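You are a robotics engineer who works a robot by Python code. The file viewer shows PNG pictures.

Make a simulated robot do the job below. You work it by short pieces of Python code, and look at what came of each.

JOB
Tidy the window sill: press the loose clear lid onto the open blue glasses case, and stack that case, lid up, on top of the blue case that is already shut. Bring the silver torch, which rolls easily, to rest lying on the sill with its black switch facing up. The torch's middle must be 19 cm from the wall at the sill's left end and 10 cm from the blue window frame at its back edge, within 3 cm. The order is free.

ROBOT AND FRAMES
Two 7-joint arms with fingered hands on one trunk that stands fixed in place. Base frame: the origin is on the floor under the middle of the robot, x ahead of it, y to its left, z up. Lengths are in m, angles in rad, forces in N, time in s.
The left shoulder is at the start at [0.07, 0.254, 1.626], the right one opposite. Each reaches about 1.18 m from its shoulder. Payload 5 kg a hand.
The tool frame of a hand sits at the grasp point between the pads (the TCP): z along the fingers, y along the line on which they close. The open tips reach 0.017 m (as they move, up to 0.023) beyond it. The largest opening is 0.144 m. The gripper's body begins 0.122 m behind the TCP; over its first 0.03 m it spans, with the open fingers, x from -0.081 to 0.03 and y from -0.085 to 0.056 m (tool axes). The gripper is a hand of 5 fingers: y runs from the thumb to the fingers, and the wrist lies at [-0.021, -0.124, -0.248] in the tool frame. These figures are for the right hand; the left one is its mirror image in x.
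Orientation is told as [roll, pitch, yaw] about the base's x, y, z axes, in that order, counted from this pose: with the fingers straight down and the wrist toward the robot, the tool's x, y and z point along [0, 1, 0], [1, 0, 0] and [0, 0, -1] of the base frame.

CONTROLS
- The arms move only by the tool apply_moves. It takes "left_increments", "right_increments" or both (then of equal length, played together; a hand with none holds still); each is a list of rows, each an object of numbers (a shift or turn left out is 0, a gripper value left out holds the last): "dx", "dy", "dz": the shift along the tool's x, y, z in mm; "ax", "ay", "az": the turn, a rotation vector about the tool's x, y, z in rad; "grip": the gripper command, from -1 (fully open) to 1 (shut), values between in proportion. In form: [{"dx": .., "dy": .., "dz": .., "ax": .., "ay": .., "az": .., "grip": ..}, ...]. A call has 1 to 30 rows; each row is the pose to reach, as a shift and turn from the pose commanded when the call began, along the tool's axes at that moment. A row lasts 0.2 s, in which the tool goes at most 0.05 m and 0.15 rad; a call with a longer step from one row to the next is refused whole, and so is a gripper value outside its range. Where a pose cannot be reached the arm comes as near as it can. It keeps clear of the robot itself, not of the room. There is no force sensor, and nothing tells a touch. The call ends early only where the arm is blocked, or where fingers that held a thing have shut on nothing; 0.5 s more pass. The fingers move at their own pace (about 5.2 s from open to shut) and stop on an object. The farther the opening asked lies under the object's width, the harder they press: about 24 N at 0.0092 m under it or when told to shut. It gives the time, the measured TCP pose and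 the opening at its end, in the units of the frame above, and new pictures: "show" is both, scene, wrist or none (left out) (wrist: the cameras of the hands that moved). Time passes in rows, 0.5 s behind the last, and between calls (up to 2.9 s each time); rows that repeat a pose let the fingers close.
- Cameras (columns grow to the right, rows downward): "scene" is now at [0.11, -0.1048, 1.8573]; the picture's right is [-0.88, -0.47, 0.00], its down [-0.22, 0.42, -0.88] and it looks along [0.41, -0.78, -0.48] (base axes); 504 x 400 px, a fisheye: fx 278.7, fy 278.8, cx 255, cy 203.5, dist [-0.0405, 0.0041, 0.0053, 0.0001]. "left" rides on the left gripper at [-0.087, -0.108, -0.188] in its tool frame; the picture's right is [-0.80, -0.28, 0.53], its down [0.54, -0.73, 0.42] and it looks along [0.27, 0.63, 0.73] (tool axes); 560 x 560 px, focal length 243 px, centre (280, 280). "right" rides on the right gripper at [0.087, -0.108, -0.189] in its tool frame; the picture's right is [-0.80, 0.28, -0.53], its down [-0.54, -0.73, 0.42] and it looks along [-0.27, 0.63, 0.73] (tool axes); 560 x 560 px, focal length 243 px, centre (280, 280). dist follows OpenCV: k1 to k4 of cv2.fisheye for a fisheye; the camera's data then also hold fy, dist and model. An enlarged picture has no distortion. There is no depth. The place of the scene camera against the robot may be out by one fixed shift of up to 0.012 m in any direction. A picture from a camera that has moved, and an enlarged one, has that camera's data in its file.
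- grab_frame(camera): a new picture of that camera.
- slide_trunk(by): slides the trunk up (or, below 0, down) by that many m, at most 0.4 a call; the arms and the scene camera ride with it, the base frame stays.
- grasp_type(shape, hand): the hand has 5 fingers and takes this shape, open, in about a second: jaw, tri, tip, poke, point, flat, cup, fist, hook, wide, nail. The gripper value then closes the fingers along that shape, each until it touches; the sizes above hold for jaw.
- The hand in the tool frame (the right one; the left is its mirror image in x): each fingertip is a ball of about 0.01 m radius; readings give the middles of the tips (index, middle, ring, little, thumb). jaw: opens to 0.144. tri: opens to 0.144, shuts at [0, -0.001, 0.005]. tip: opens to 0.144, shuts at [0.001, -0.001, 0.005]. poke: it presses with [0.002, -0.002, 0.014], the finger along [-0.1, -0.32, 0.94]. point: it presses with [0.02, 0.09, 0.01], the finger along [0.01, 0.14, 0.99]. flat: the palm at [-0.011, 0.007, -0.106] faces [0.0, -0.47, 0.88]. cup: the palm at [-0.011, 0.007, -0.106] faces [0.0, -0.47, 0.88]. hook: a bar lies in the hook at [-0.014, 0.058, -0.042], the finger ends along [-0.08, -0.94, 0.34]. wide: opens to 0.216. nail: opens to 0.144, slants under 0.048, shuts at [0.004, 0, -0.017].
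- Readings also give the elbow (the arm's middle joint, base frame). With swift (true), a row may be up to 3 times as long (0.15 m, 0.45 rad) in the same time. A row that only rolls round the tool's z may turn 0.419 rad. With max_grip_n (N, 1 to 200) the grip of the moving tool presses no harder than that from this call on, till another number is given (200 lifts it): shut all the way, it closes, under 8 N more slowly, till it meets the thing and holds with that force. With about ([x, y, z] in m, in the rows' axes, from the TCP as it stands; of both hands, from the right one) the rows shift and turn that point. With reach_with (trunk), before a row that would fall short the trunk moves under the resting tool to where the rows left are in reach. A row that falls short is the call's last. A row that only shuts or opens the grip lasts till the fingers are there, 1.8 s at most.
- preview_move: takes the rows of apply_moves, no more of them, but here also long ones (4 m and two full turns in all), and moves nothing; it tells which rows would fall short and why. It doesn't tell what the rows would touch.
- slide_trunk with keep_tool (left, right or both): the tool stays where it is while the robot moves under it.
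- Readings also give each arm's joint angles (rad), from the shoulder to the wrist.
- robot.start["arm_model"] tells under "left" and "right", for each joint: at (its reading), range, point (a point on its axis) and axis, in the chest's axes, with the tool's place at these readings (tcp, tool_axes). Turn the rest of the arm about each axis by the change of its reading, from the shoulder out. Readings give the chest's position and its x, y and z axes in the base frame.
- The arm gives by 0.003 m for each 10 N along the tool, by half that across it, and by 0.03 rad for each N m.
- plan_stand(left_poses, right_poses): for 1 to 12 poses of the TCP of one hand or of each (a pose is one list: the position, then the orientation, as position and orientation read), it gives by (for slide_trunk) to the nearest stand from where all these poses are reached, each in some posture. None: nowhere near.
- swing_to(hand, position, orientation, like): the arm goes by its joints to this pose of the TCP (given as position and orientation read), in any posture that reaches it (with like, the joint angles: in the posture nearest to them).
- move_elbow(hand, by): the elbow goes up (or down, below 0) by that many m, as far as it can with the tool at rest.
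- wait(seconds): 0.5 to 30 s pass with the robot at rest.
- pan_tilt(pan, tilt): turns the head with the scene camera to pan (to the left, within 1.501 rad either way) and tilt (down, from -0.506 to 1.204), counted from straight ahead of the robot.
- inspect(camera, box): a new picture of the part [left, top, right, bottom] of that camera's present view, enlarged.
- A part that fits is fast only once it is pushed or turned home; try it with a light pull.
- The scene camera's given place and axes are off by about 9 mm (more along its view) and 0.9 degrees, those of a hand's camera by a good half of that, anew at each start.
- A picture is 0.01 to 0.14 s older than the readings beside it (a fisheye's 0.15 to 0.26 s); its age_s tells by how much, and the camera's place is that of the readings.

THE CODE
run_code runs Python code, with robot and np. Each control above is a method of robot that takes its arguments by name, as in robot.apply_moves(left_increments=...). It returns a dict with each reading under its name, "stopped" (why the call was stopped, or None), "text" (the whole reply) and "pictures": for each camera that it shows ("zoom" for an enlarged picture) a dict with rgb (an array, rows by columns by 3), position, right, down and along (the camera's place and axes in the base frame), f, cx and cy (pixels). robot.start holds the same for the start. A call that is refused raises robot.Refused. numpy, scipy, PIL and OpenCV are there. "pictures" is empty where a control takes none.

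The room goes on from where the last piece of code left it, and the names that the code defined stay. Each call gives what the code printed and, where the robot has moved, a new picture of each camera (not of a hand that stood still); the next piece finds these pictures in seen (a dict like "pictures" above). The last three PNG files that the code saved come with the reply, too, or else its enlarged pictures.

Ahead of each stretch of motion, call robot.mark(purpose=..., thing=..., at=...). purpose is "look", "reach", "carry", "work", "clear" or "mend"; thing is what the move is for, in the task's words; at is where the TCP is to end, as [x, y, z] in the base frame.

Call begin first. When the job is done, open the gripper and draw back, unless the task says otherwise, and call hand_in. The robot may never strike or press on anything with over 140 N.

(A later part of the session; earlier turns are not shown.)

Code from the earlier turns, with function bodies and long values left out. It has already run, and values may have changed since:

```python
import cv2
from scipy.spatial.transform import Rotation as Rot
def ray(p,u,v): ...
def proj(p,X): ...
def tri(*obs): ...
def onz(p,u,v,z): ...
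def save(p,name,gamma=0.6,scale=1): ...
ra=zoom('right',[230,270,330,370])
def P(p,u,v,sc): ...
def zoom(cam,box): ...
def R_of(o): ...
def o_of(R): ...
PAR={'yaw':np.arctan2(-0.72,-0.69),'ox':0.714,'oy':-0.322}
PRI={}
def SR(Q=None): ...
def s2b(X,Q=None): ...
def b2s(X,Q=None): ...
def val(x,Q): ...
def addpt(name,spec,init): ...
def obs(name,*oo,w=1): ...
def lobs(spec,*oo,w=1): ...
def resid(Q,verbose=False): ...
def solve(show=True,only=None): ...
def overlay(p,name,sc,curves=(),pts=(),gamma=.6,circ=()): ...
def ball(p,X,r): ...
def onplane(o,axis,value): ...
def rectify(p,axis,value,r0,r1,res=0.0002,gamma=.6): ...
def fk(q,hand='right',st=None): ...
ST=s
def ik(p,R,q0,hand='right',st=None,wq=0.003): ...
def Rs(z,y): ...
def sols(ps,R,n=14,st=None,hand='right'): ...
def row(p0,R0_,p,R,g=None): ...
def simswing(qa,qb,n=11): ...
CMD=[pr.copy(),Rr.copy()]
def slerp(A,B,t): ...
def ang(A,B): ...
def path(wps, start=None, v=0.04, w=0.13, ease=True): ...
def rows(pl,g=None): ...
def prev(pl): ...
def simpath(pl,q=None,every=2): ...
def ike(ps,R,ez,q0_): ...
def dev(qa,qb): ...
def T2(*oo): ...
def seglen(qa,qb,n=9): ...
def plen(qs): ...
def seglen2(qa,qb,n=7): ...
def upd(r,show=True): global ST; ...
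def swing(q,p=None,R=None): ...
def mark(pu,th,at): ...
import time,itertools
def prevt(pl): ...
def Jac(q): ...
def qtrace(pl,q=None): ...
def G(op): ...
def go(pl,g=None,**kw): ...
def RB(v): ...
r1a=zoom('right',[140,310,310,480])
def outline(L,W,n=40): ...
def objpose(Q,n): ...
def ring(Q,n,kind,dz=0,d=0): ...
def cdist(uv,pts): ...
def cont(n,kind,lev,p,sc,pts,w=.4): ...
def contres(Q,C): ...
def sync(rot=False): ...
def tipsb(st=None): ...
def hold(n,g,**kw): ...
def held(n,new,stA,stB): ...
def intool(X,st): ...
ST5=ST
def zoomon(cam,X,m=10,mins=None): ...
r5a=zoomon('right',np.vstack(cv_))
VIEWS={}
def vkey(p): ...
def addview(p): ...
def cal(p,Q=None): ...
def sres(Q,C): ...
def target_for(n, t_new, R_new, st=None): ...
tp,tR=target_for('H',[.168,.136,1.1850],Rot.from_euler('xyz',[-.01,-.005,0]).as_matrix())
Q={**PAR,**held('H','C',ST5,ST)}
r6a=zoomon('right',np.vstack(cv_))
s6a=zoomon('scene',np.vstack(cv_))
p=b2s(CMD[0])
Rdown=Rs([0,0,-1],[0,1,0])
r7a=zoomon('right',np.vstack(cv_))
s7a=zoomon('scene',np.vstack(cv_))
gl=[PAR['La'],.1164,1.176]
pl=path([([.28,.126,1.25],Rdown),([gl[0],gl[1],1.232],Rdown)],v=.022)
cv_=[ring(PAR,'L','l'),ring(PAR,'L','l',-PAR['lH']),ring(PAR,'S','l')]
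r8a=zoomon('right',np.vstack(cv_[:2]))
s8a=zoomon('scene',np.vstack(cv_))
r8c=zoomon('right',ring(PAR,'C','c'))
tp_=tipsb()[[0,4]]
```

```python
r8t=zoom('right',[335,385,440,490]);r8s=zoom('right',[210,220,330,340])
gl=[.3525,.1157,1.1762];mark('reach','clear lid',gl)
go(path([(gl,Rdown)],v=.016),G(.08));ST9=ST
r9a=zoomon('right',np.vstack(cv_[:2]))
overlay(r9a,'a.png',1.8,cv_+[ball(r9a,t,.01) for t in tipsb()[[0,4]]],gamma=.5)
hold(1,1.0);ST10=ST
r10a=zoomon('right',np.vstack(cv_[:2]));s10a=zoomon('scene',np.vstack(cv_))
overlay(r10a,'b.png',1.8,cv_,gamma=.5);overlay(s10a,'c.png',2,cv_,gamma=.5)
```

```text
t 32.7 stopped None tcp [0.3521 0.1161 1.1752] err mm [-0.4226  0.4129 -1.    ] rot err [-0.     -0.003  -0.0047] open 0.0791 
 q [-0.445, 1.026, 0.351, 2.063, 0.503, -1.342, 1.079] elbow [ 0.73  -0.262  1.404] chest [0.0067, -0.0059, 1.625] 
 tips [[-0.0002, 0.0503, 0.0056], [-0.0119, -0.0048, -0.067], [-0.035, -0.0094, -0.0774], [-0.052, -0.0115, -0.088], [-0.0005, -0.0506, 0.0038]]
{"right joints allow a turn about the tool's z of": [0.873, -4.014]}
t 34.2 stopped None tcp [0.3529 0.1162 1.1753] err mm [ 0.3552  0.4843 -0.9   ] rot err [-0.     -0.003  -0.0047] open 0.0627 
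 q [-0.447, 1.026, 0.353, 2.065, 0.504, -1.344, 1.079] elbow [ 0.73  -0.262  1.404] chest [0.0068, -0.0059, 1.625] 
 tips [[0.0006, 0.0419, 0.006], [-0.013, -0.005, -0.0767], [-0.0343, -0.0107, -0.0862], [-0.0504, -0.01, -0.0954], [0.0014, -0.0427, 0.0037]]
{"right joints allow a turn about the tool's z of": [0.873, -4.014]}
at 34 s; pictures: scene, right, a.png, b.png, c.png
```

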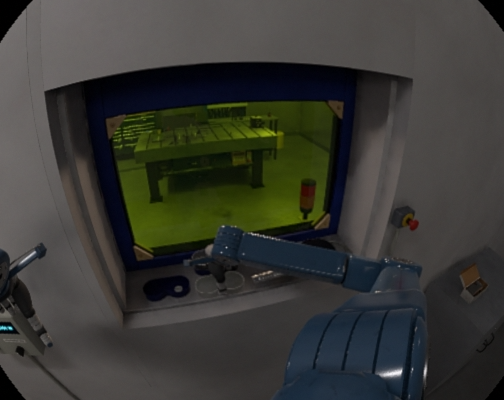

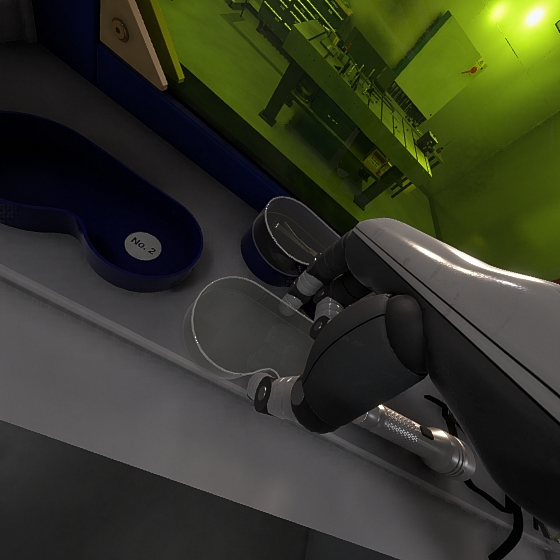

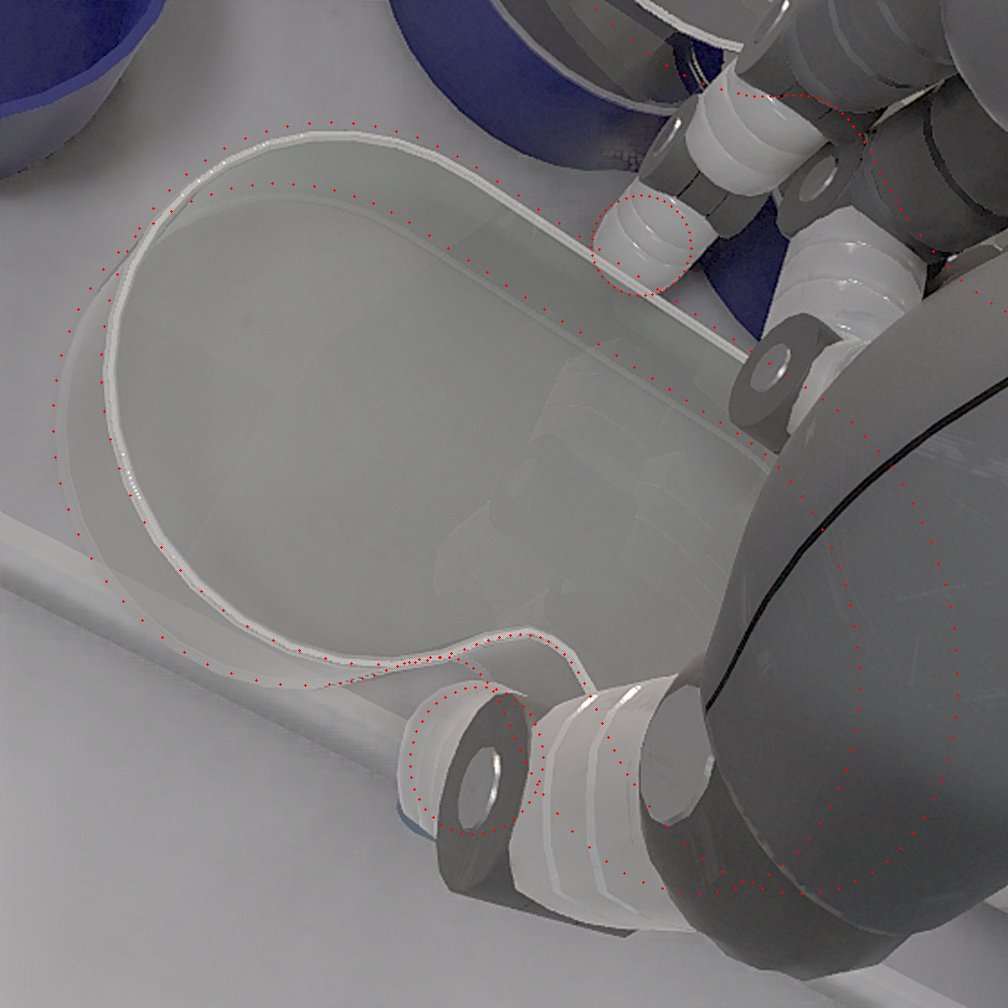

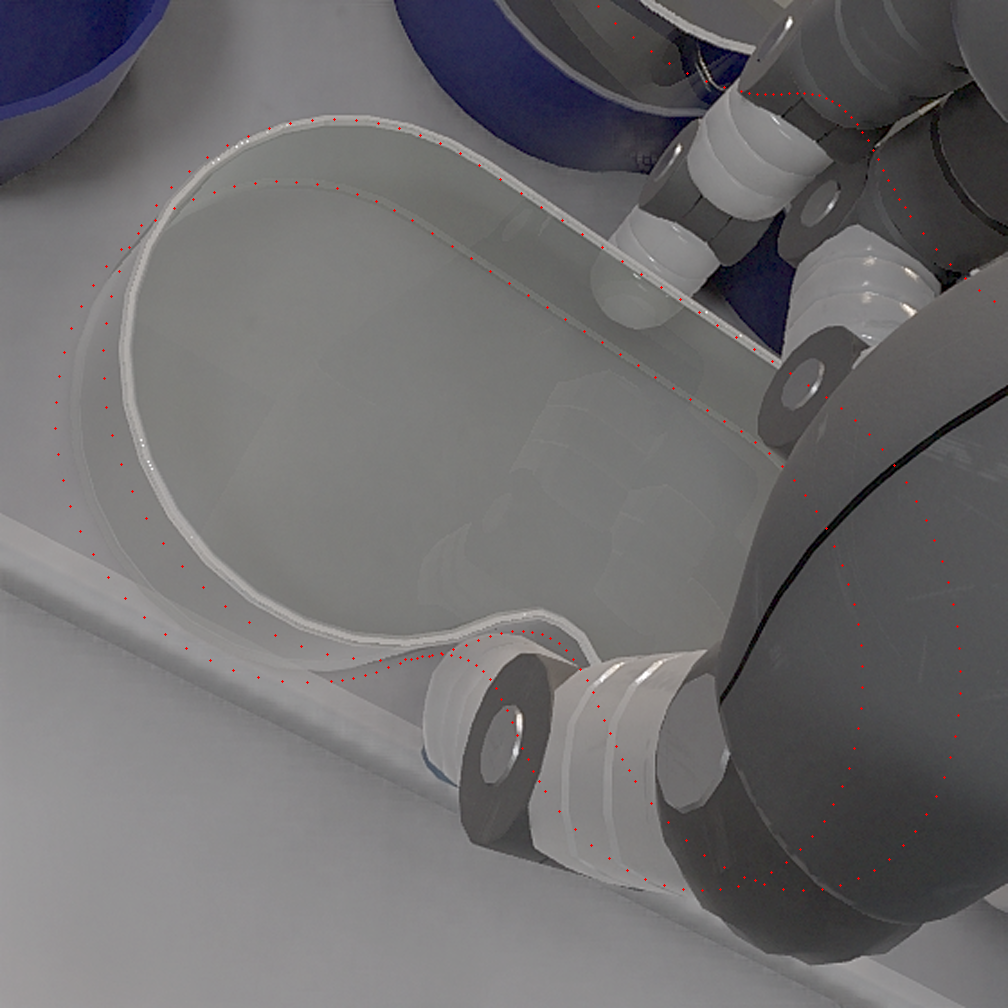

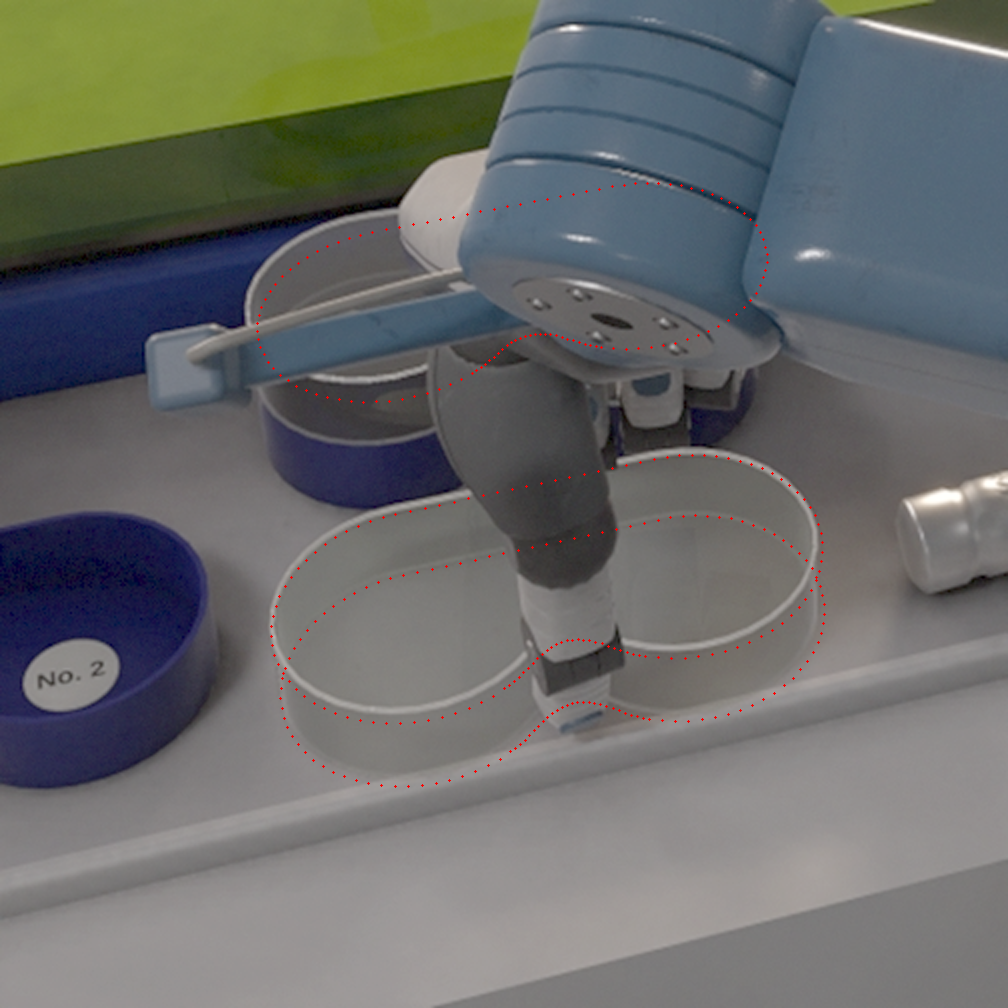

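```python
r10s=zoom('right',[230,185,360,315]);save(r10s,'a.png',gamma=.45,scale=1.8)
save(r8s,'b.png',gamma=.45,scale=1.8)
```

```text
at 34 s; pictures: a.png, b.png
```

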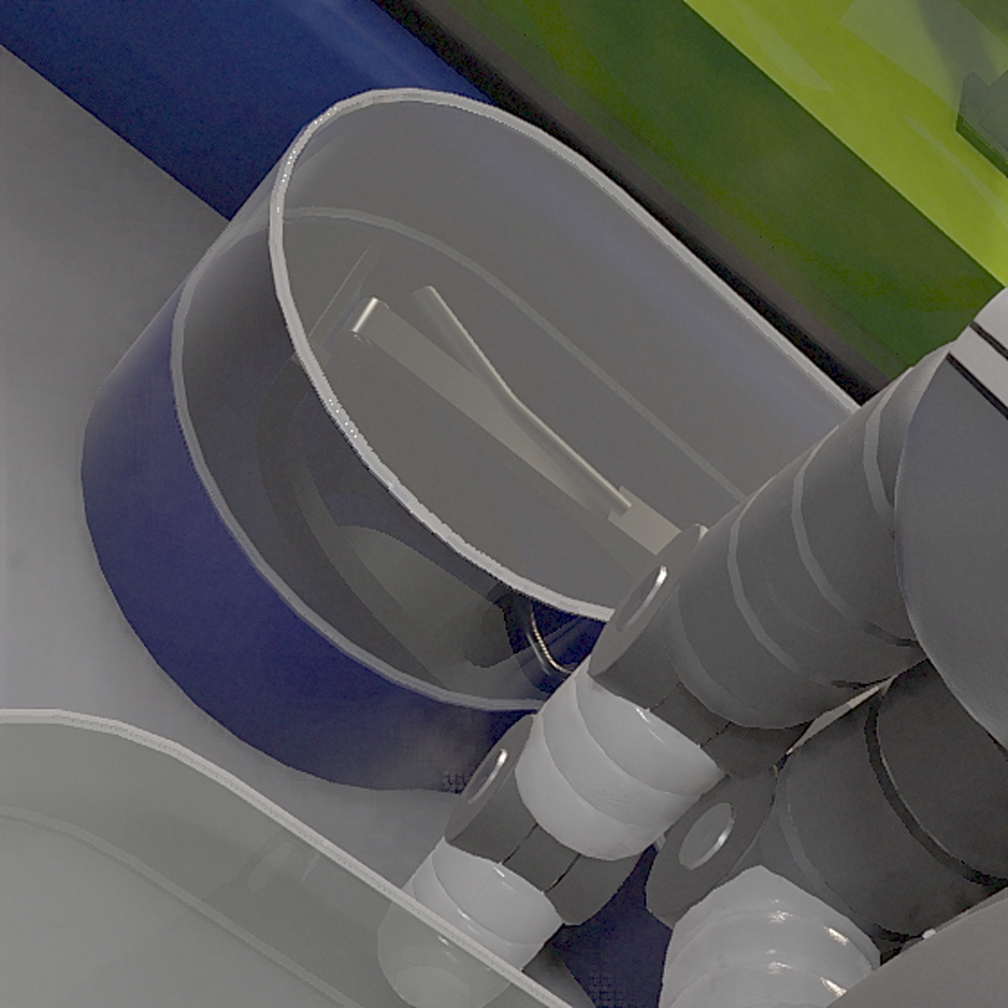

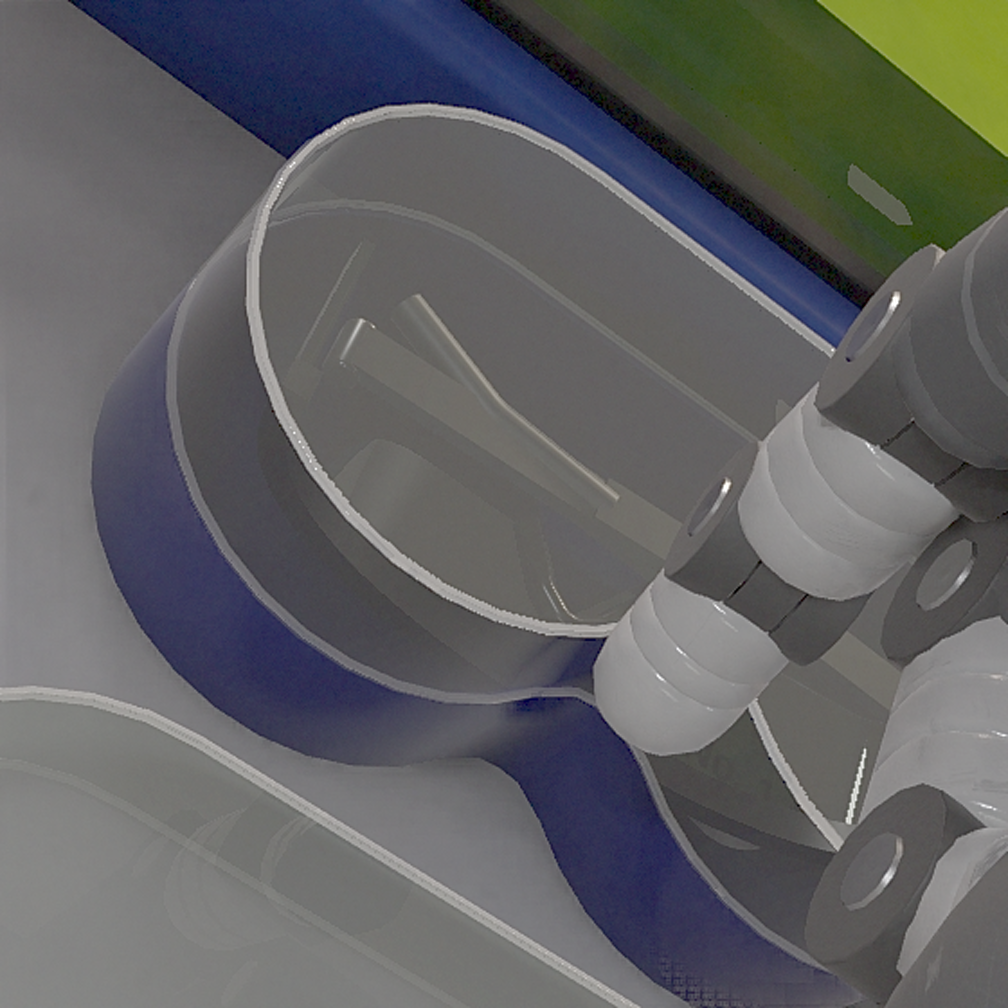

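```python
def addview(p):
    k=vkey(p)
    if k not in VIEWS: VIEWS[k]='v%d'%len(VIEWS)
    n=VIEWS[k];out=[]
    for c in 'xyz':
        for kind,sg in (('r',.0013 if p['cam']=='right' else .0004),('t',.0008 if p['cam']=='right' else None)):
            if sg is None: continue
            PAR.setdefault(n+kind+c,0.);PRI[n+kind+c]=(0,sg);out.append(n+kind+c)
    return out
_vk={}
def cal(p,Q=None):
    Q=Q or PAR;c=p['cam'];R=np.stack([p['right'],p['down'],p['along']],1)
    t=np.array(p['position'])+R@[Q[c+'tx'],Q[c+'ty'],Q[c+'tz']]
    if 'vk' not in p: p['vk']=vkey(p)
    rv=np.array([Q[c+'rx'],Q[c+'ry'],Q[c+'rz']]);n=VIEWS.get(p['vk'])
    if n:
        rv=rv+[Q.get(n+'r'+k,0) for k in 'xyz'];t=t+[Q.get(n+'t'+k,0) for k in 'xyz']
    R=R@cv2.Rodrigues(rv)[0]
    q=dict(p);q.update(position=t,right=R[:,0],down=R[:,1],along=R[:,2]);return q
import functools
outline=functools.lru_cache(64)(outline)
for p in (ra,r1a,r5a,r7a,r8a,r10a,s7a,s8a,s10a): addview(p)
cont('C','c',0,r7a,1.8,[(360,168),(240,196),(140,280),(83,440),(115,560),(200,650),(330,683),(440,660),(500,644),(555,680),(610,790),(520,228),(780,377),(890,455),(945,560)],.3)
cont('C','c',0,r8c,1.8,[(120,225),(300,259),(480,363),(700,503),(785,590),(798,680),(750,765),(620,807),(480,778),(385,700),(345,607),(290,583),(150,572),(20,529)],.25)
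cont('C','c',0,s7a,2,[(304,480),(360,395),(470,355),(660,312),(730,304),(818,365),(390,549),(575,473),(690,487),(790,440)],.3)
cont('C','c',1,s7a,2,[(410,608),(505,583),(588,529),(680,546),(790,505)],.3)
cont('L','l',0,r8a,1.8,[(340,143),(210,184),(120,290),(95,410),(135,545),(230,636),(340,664),(440,646),(503,632),(560,237),(800,380),(890,463)],.3)
cont('S','l',0,r8s,1.8,[(420,103),(310,142),(246,280),(290,445),(400,570),(560,637),(600,171),(800,325)],.3)
cont('S','l',1,r8s,1.8,[(166,390),(205,530),(310,645),(470,702)],.2)
PAR.update(Ga=.352,Gb=.11,Gz=1.184,Gr=0.,Gp=0.,Gy=0.,Ta=.36,Tb=.222,Tz=PAR['Sz'],Ty=0.)
cont('G','l',0,r10a,1.8,[(340,115),(210,160),(135,270),(120,380),(165,515),(270,614),(390,647),(470,634),(535,619),(500,173),(740,330)],.3)
cont('G','l',1,r10a,1.8,[(69,400),(105,540),(200,637),(310,671),(300,179),(500,271),(700,397)],.2)
cont('G','l',0,s10a,2,[(270,625),(340,520),(450,494),(690,447),(790,481),(819,540),(770,617),(670,647),(480,692),(390,712),(310,690)],.35)
cont('T','l',0,r10s,1.8,[(400,88),(305,130),(268,240),(315,400),(420,527),(580,615),(600,170),(830,380)],.3)
cont('T','l',1,r10s,1.8,[(170,370),(210,505),(315,630),(480,710)],.2)
cont('T','l',0,s10a,2,[(245,305),(300,231),(380,210),(350,383)],.3)
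cont('T','l',1,s10a,2,[(290,428),(370,443)],.3)
t0=time.time();solve(show=False);print(time.time()-t0)
def show(*pre): print({k:round(v,4) for k,v in PAR.items() if (len(k)==2 and k[0] in pre) or k in pre})
show('C','G','T','S','L','c','l','zs','bf','ox','oy','yaw');print(b2s(CMD[0]))
```

```text
frontcorner scene [-0.5651  1.9331]
seam scene [ 2.4845 -0.7498]
seam right [-1.6424 -0.5107]
seam2 scene [-1.6056  0.9408]
frontcorner2 scene [-0.7099  1.5294]
fix right [-0.5462 -0.131 ]
fix right [-0.1888  0.1723]
fix right [-0.6654  0.13  ]
fix right [ 0.5847 -0.2668]
fix scene [-0.3215 -0.0323]
fix scene [ 0.2053 -0.3279]
fix scene [-0.3112  0.2211]
fix scene [ 0.4752 -0.4852]
fix scene [-0.1751 -0.3706]
cost 68.38584337718922 530
25.657941102981567
{'yaw': -2.3567, 'ox': 0.7008, 'oy': -0.3291, 'bf': 0.2721, 'zs': 1.1553, 'cL': 0.1678, 'cW': 0.0844, 'cH': 0.0275, 'lL': 0.1685, 'lW': 0.0854, 'lH': 0.0263, 'La': 0.3521, 'Lb': 0.1068, 'Lz': 1.1825, 'Ly': 0.0018, 'Sa': 0.362, 'Sb': 0.2118, 'Sz': 1.2115, 'Sy': 0.0038, 'Ca': 0.1683, 'Cb': 0.1356, 'Cz': 1.1839, 'Cy': 0.0124, 'Ga': 0.3528, 'Gb': 0.1109, 'Gz': 1.1822, 'Gr': -0.0034, 'Gp': 0.0076, 'Gy': 0.0129, 'Ta': 0.359, 'Tb': 0.2166, 'Tz': 1.2138, 'Ty': -0.0701}
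[0.3528 0.1163 1.1762]
at 34 s; pictures: none, as the robot has not moved
```

```python
def target_for(n,t_new,R_new):
    t,R=objpose(PAR,n);S_=SR()[0];D=S_@R_new@R.T@S_.T
    return b2s(s2b(t_new)+D@(CMD[0]-s2b(t))),D@CMD[1]
def Rz(y): return Rot.from_euler('z',y).as_matrix()
tp,tR=target_for('G',[PAR['Ca'],PAR['Cb'],1.211],Rot.from_euler('xyz',[PAR['Gr'],PAR['Gp'],PAR['Cy']]).as_matrix());print(tp)
mark('carry','clear lid',tp);p=b2s(CMD[0])
pl=path([(p+[0,-.003,.04],CMD[1]),([.30,.121,1.236],tR),([.20,.141,1.233],tR),(tp+[0,0,.012],tR)],v=.026);print(len(pl),prevt(pl))
go(pl,1.0);ST11=ST
PAR.update(held('G','K',ST10,ST11))
cv_=[ring(PAR,'K','l'),ring(PAR,'K','l',-PAR['lH']),ring(PAR,'C','c')]
r11a=zoomon('right',np.vstack(cv_));s11a=zoomon('scene',np.vstack(cv_));s11b=zoomon('scene',ring(PAR,'T','l'))
save(r11a,'a.png',gamma=.5,scale=1.8);save(s11a,'b.png',gamma=.5,scale=2);overlay(s11b,'c.png',2,[ring(PAR,'T','l')])
```

```text
[0.1683 0.141  1.205 ]
11 every row is in reach
t 36.9 stopped None tcp [0.1683 0.1408 1.2171] err mm [-0.0689 -0.1946  0.1328] rot err [-0.002  -0.003  -0.0041] open 0.0623 
 q [0.293, 0.962, -0.262, 1.941, 0.429, -1.604, 1.159] elbow [ 0.5831 -0.1524  1.3743] chest [0.0088, -0.0042, 1.6242] 
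 tips [[0.0006, 0.0419, 0.006], [-0.0114, -0.0032, -0.0834], [-0.0363, -0.0054, -0.0931], [-0.0525, -0.0067, -0.0993], [0.0014, -0.0427, 0.0037]]
{"right joints allow a turn about the tool's z of": [1.745, -4.014]}
at 37 s; pictures: scene, right, a.png, b.png, c.png
```

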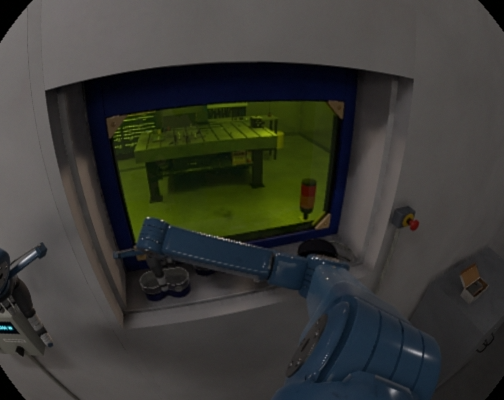

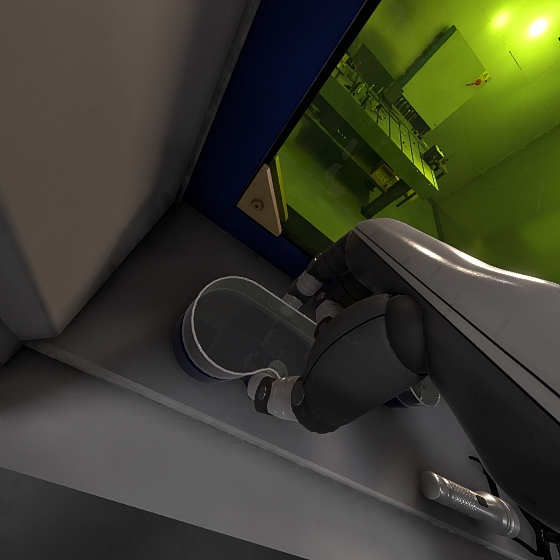

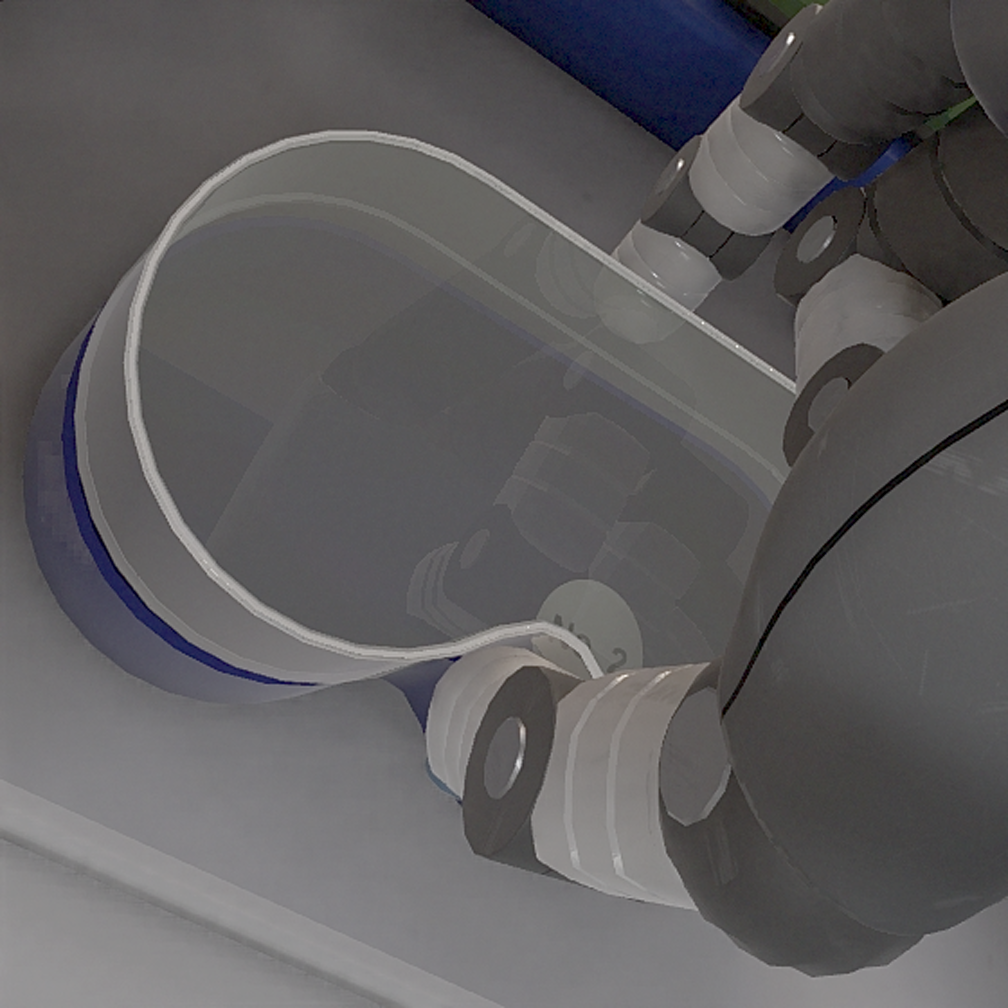

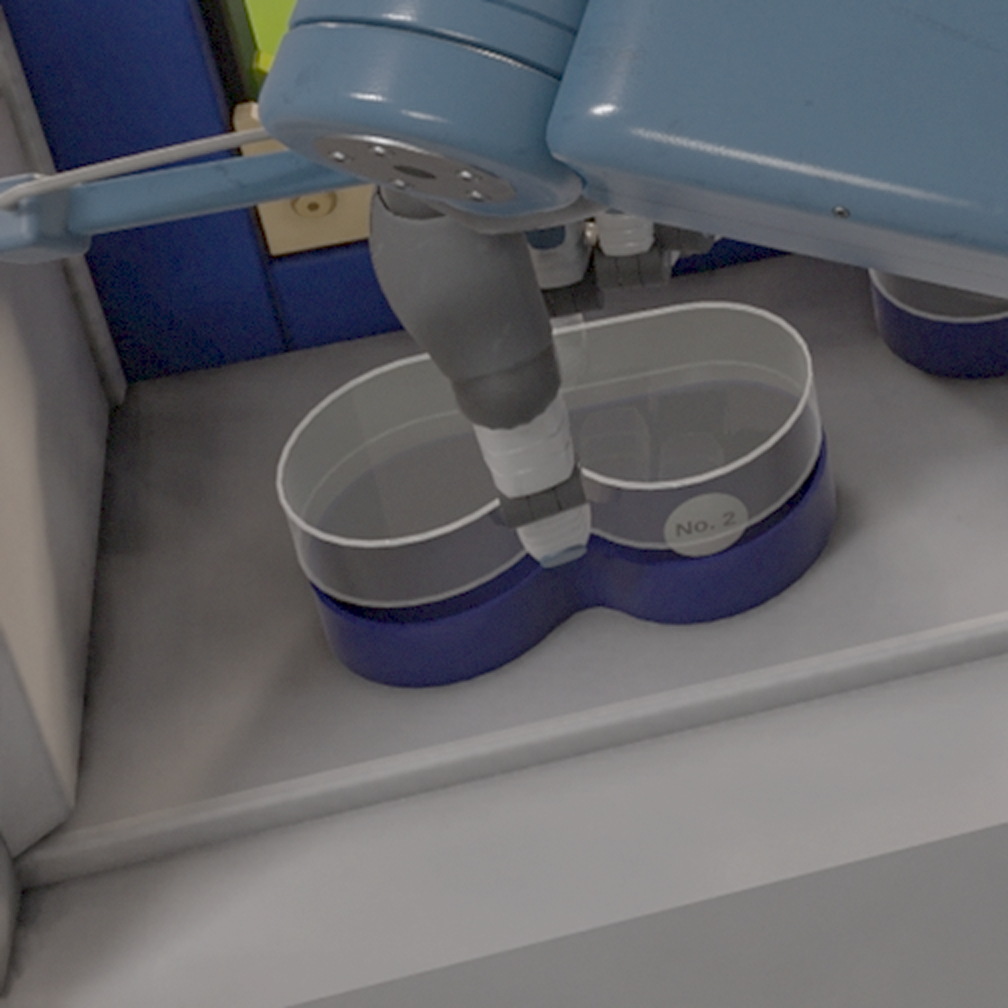

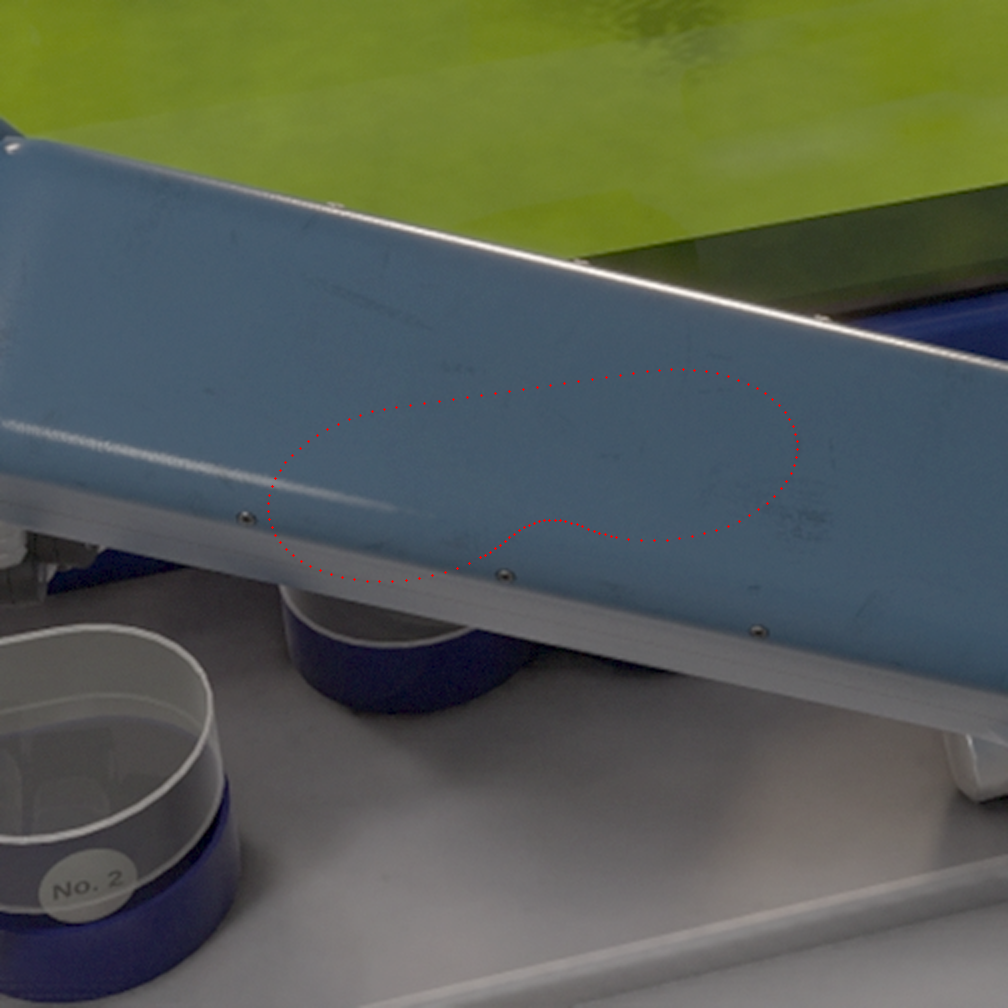

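```python
ks=addview(r11a)+addview(s11a)
cont('K','l',0,r11a,1.8,[(345,129),(215,175),(140,280),(125,390),(170,528),(275,627),(390,660),(475,646),(540,632),(500,183),(745,343)],.3)
cont('K','l',1,r11a,1.8,[(75,420),(105,545),(170,626),(260,675),(300,192),(500,281),(700,407)],.25)
cont('K','l',0,s11a,2,[(276,485),(325,398),(400,359),(620,314),(715,301),(790,327),(813,375),(770,448),(660,490),(460,526),(370,547),(305,531)],.35)
cont('K','l',1,s11a,2,[(325,596),(390,607),(480,586),(660,552),(790,501),(822,435),(420,420),(640,371)],.3)
cont('C','c',0,r11a,1.8,[(62,440),(85,545),(160,637),(250,680),(310,215),(500,303),(700,432)],.25)
cont('C','c',1,r11a,1.8,[(23,480),(50,590),(130,672)],.15)
cont('C','c',1,s11a,2,[(415,687),(510,662),(595,606),(690,623),(800,580)],.3)
cont('C','c',0,s11a,2,[(400,626),(490,604),(730,380),(420,446)],.25)
obs('screw',P(s11a,313,208,2),w=.5)
solve(show=False,only=ks+['K'+k for k in 'abzrpy']+['C'+k for k in 'abzy']);show('K','C')
cv_=[ring(PAR,'K','l'),ring(PAR,'K','l',-PAR['lH']),ring(PAR,'C','c')]
overlay(r11a,'a.png',1.8,cv_,gamma=.5);overlay(s11a,'b.png',2,cv_+[ring(PAR,'S','l',-PAR['lH'])],gamma=.5)
```

```text
frontcorner scene [-0.5651  1.9331]
seam scene [ 2.4845 -0.7498]
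seam right [-1.6424 -0.5107]
seam2 scene [-1.6056  0.9408]
frontcorner2 scene [-0.7099  1.5294]
fix right [-0.5462 -0.131 ]
fix right [-0.1888  0.1723]
fix right [-0.6654  0.13  ]
fix right [ 0.5847 -0.2668]
fix scene [-0.3215 -0.0323]
fix scene [ 0.2053 -0.3279]
fix scene [-0.3112  0.2211]
fix scene [ 0.4752 -0.4852]
fix scene [-0.1751 -0.3706]
cost 78.89513687771492 598
{'Ca': 0.1683, 'Cb': 0.1356, 'Cz': 1.1841, 'Cy': 0.0139, 'Ka': 0.1683, 'Kb': 0.1347, 'Kz': 1.2216, 'Kr': 0.002, 'Kp': 0.0105, 'Ky': 0.0136}
at 37 s; pictures: a.png, b.png
```

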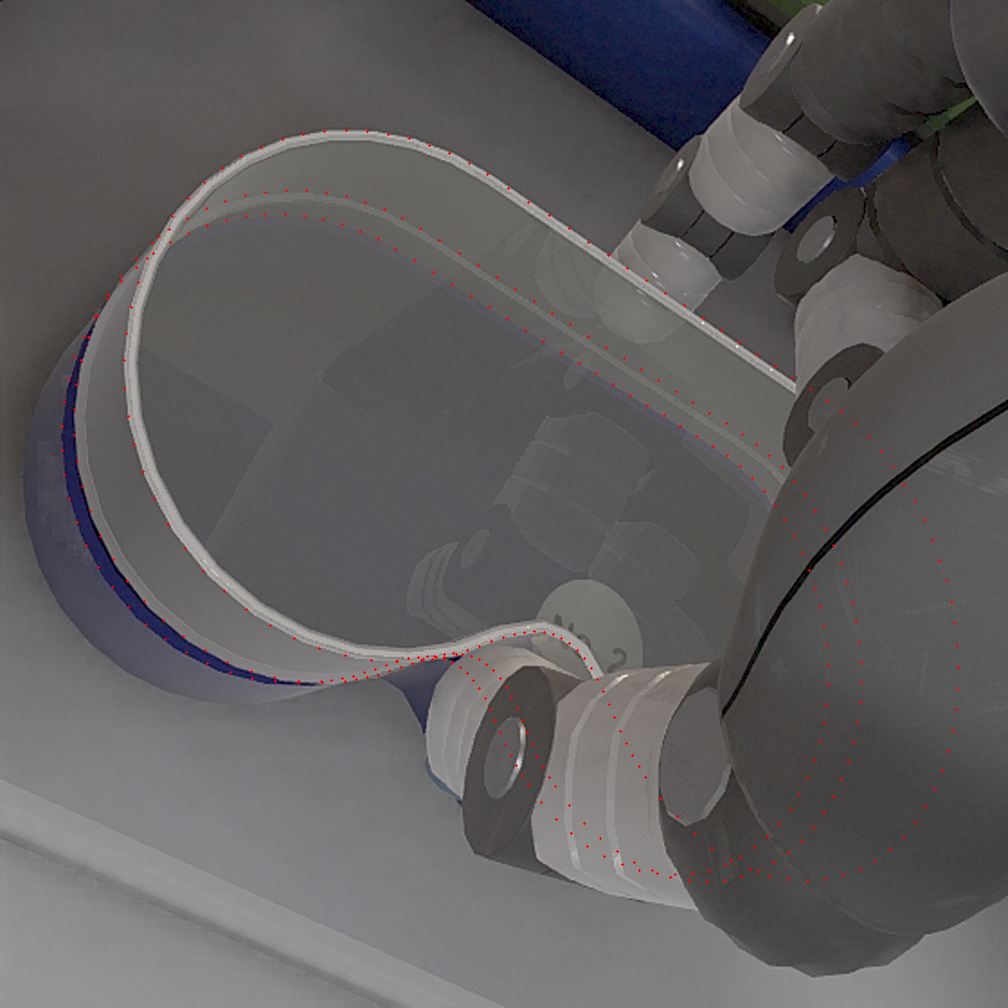

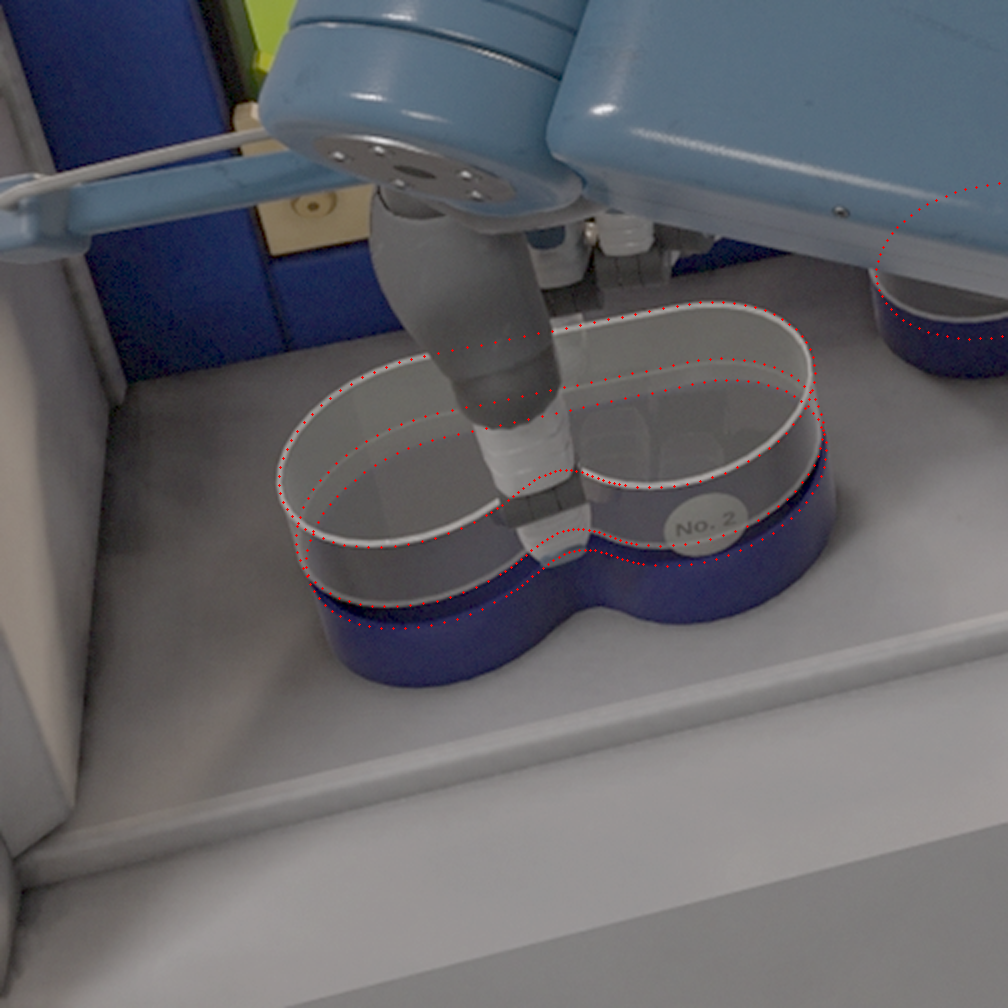

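```python
p11=b2s(CMD[0])+[0,.0007,0];zc0=p11[2]-.011
mark('work','clear lid',[p11[0],p11[1],zc0-.008])
go([(s2b([p11[0],p11[1],zc0+d/1000]),CMD[1]) for d in (8,4,1.5,0,-2,-4,-6,-8)],1.0);ST12=ST
box_r=[160,255,345,440];box_s=[125,245,209,329]
r12a=zoomon('right',np.vstack(cv_));s12a=zoom('scene',box_s)
Q={**PAR,**held('K','M',ST11,ST)}
overlay(r12a,'a.png',1.8,[ring(Q,'M','l')],gamma=.5);overlay(s12a,'b.png',2,[ring(PAR,'C','l',PAR['Sz']-PAR['Cz']),ring(PAR,'C','c',-PAR['cH'])],gamma=.5)
```

```text
t 38.9 stopped None tcp [0.1677 0.142  1.2042] err mm [-0.6351  0.2365  6.2328] rot err [ 0.002  -0.001  -0.0041] open 0.0618 
 q [0.278, 0.953, -0.265, 1.922, 0.414, -1.574, 1.161] elbow [ 0.5816 -0.1549  1.3677] chest [0.0068, -0.0029, 1.6246] 
 tips [[0.0002, 0.0421, 0.0051], [-0.0114, -0.0032, -0.0834], [-0.0363, -0.0054, -0.0931], [-0.0525, -0.0067, -0.0993], [0.0002, -0.0443, 0.0045]]
{"right joints allow a turn about the tool's z of": [0.698, -4.014]}
at 39 s; pictures: scene, right, a.png, b.png
```

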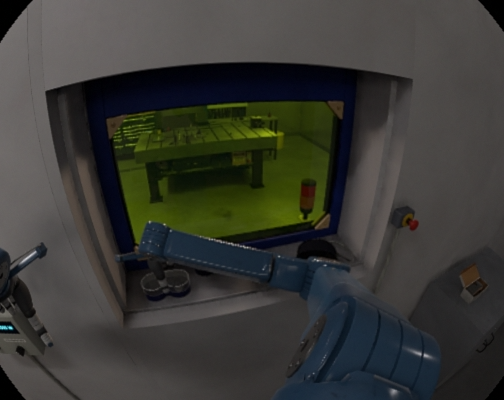

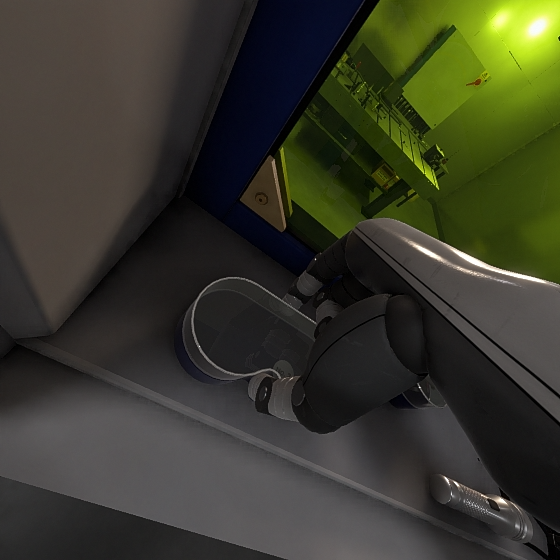

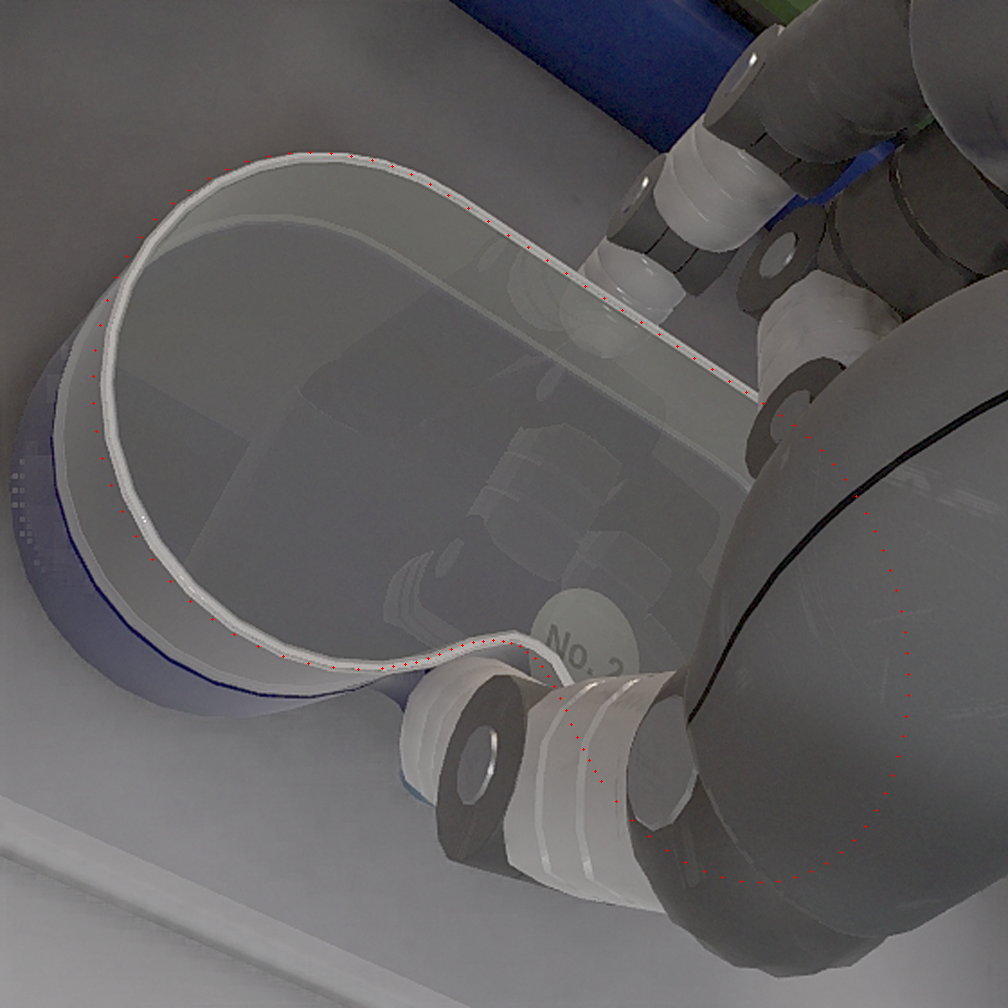

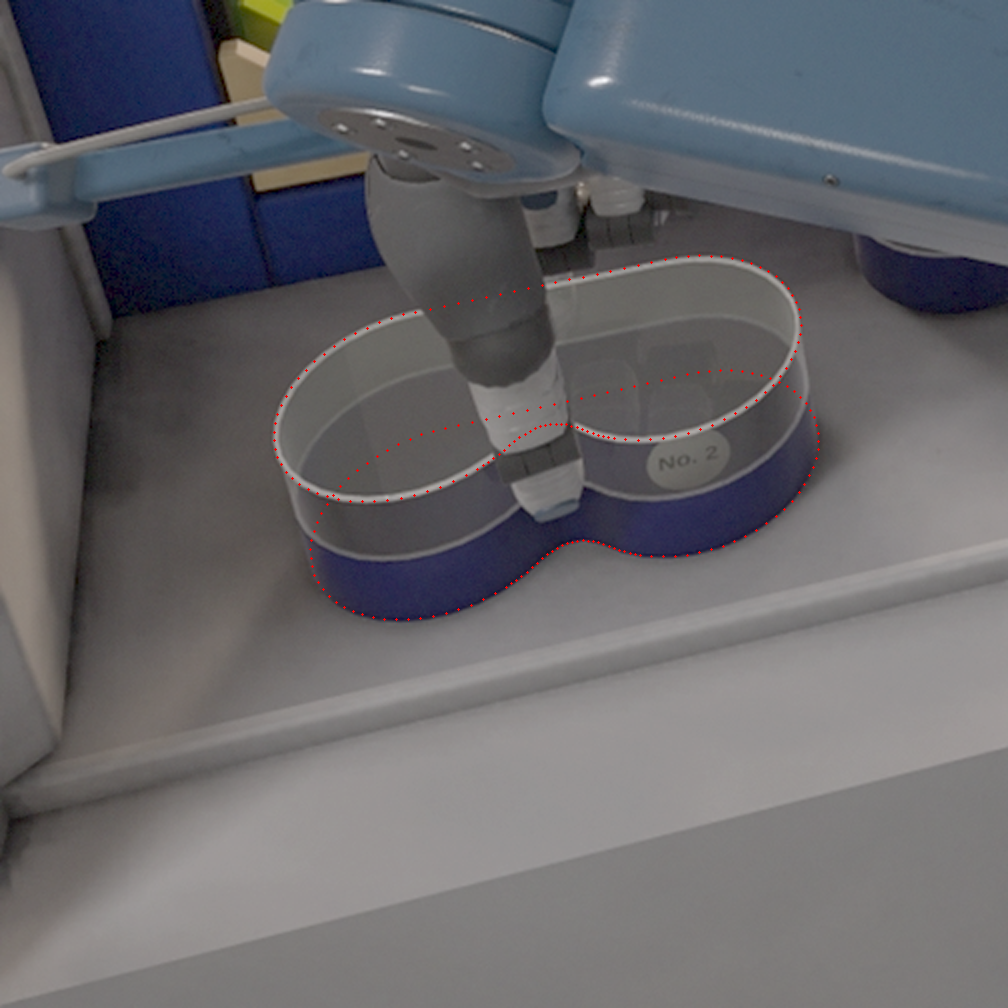

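```python
r12b=zoom('right',[170,295,264,389])
mark('work','clear lid',[p11[0],p11[1],zc0-.013])
go([(s2b([p11[0],p11[1],zc0+d/1000]),CMD[1]) for d in (-10,-12,-13)],1.0);ST13=ST
r13b=zoom('right',[170,295,264,389]);s13a=zoom('scene',box_s)
save(r12b,'a.png',.5,1.8);save(r13b,'b.png',.5,1.8);save(s13a,'c.png',.5,2)
```

```text
t 39.6 stopped None tcp [0.1675 0.1422 1.2038] err mm [-0.8474  0.4485 10.8328] rot err [ 0.006   0.003  -0.0031] open 0.062 
 q [0.279, 0.951, -0.265, 1.918, 0.412, -1.573, 1.159] elbow [ 0.5784 -0.1565  1.3659] chest [0.0051, -0.0026, 1.6251] 
 tips [[-0.0007, 0.042, 0.0051], [-0.0114, -0.0032, -0.0834], [-0.0363, -0.0054, -0.0931], [-0.0525, -0.0067, -0.0993], [0.0002, -0.0443, 0.0045]]
{"right joints allow a turn about the tool's z of": [0.698, -4.014]}
at 40 s; pictures: scene, a.png, b.png, c.png
```

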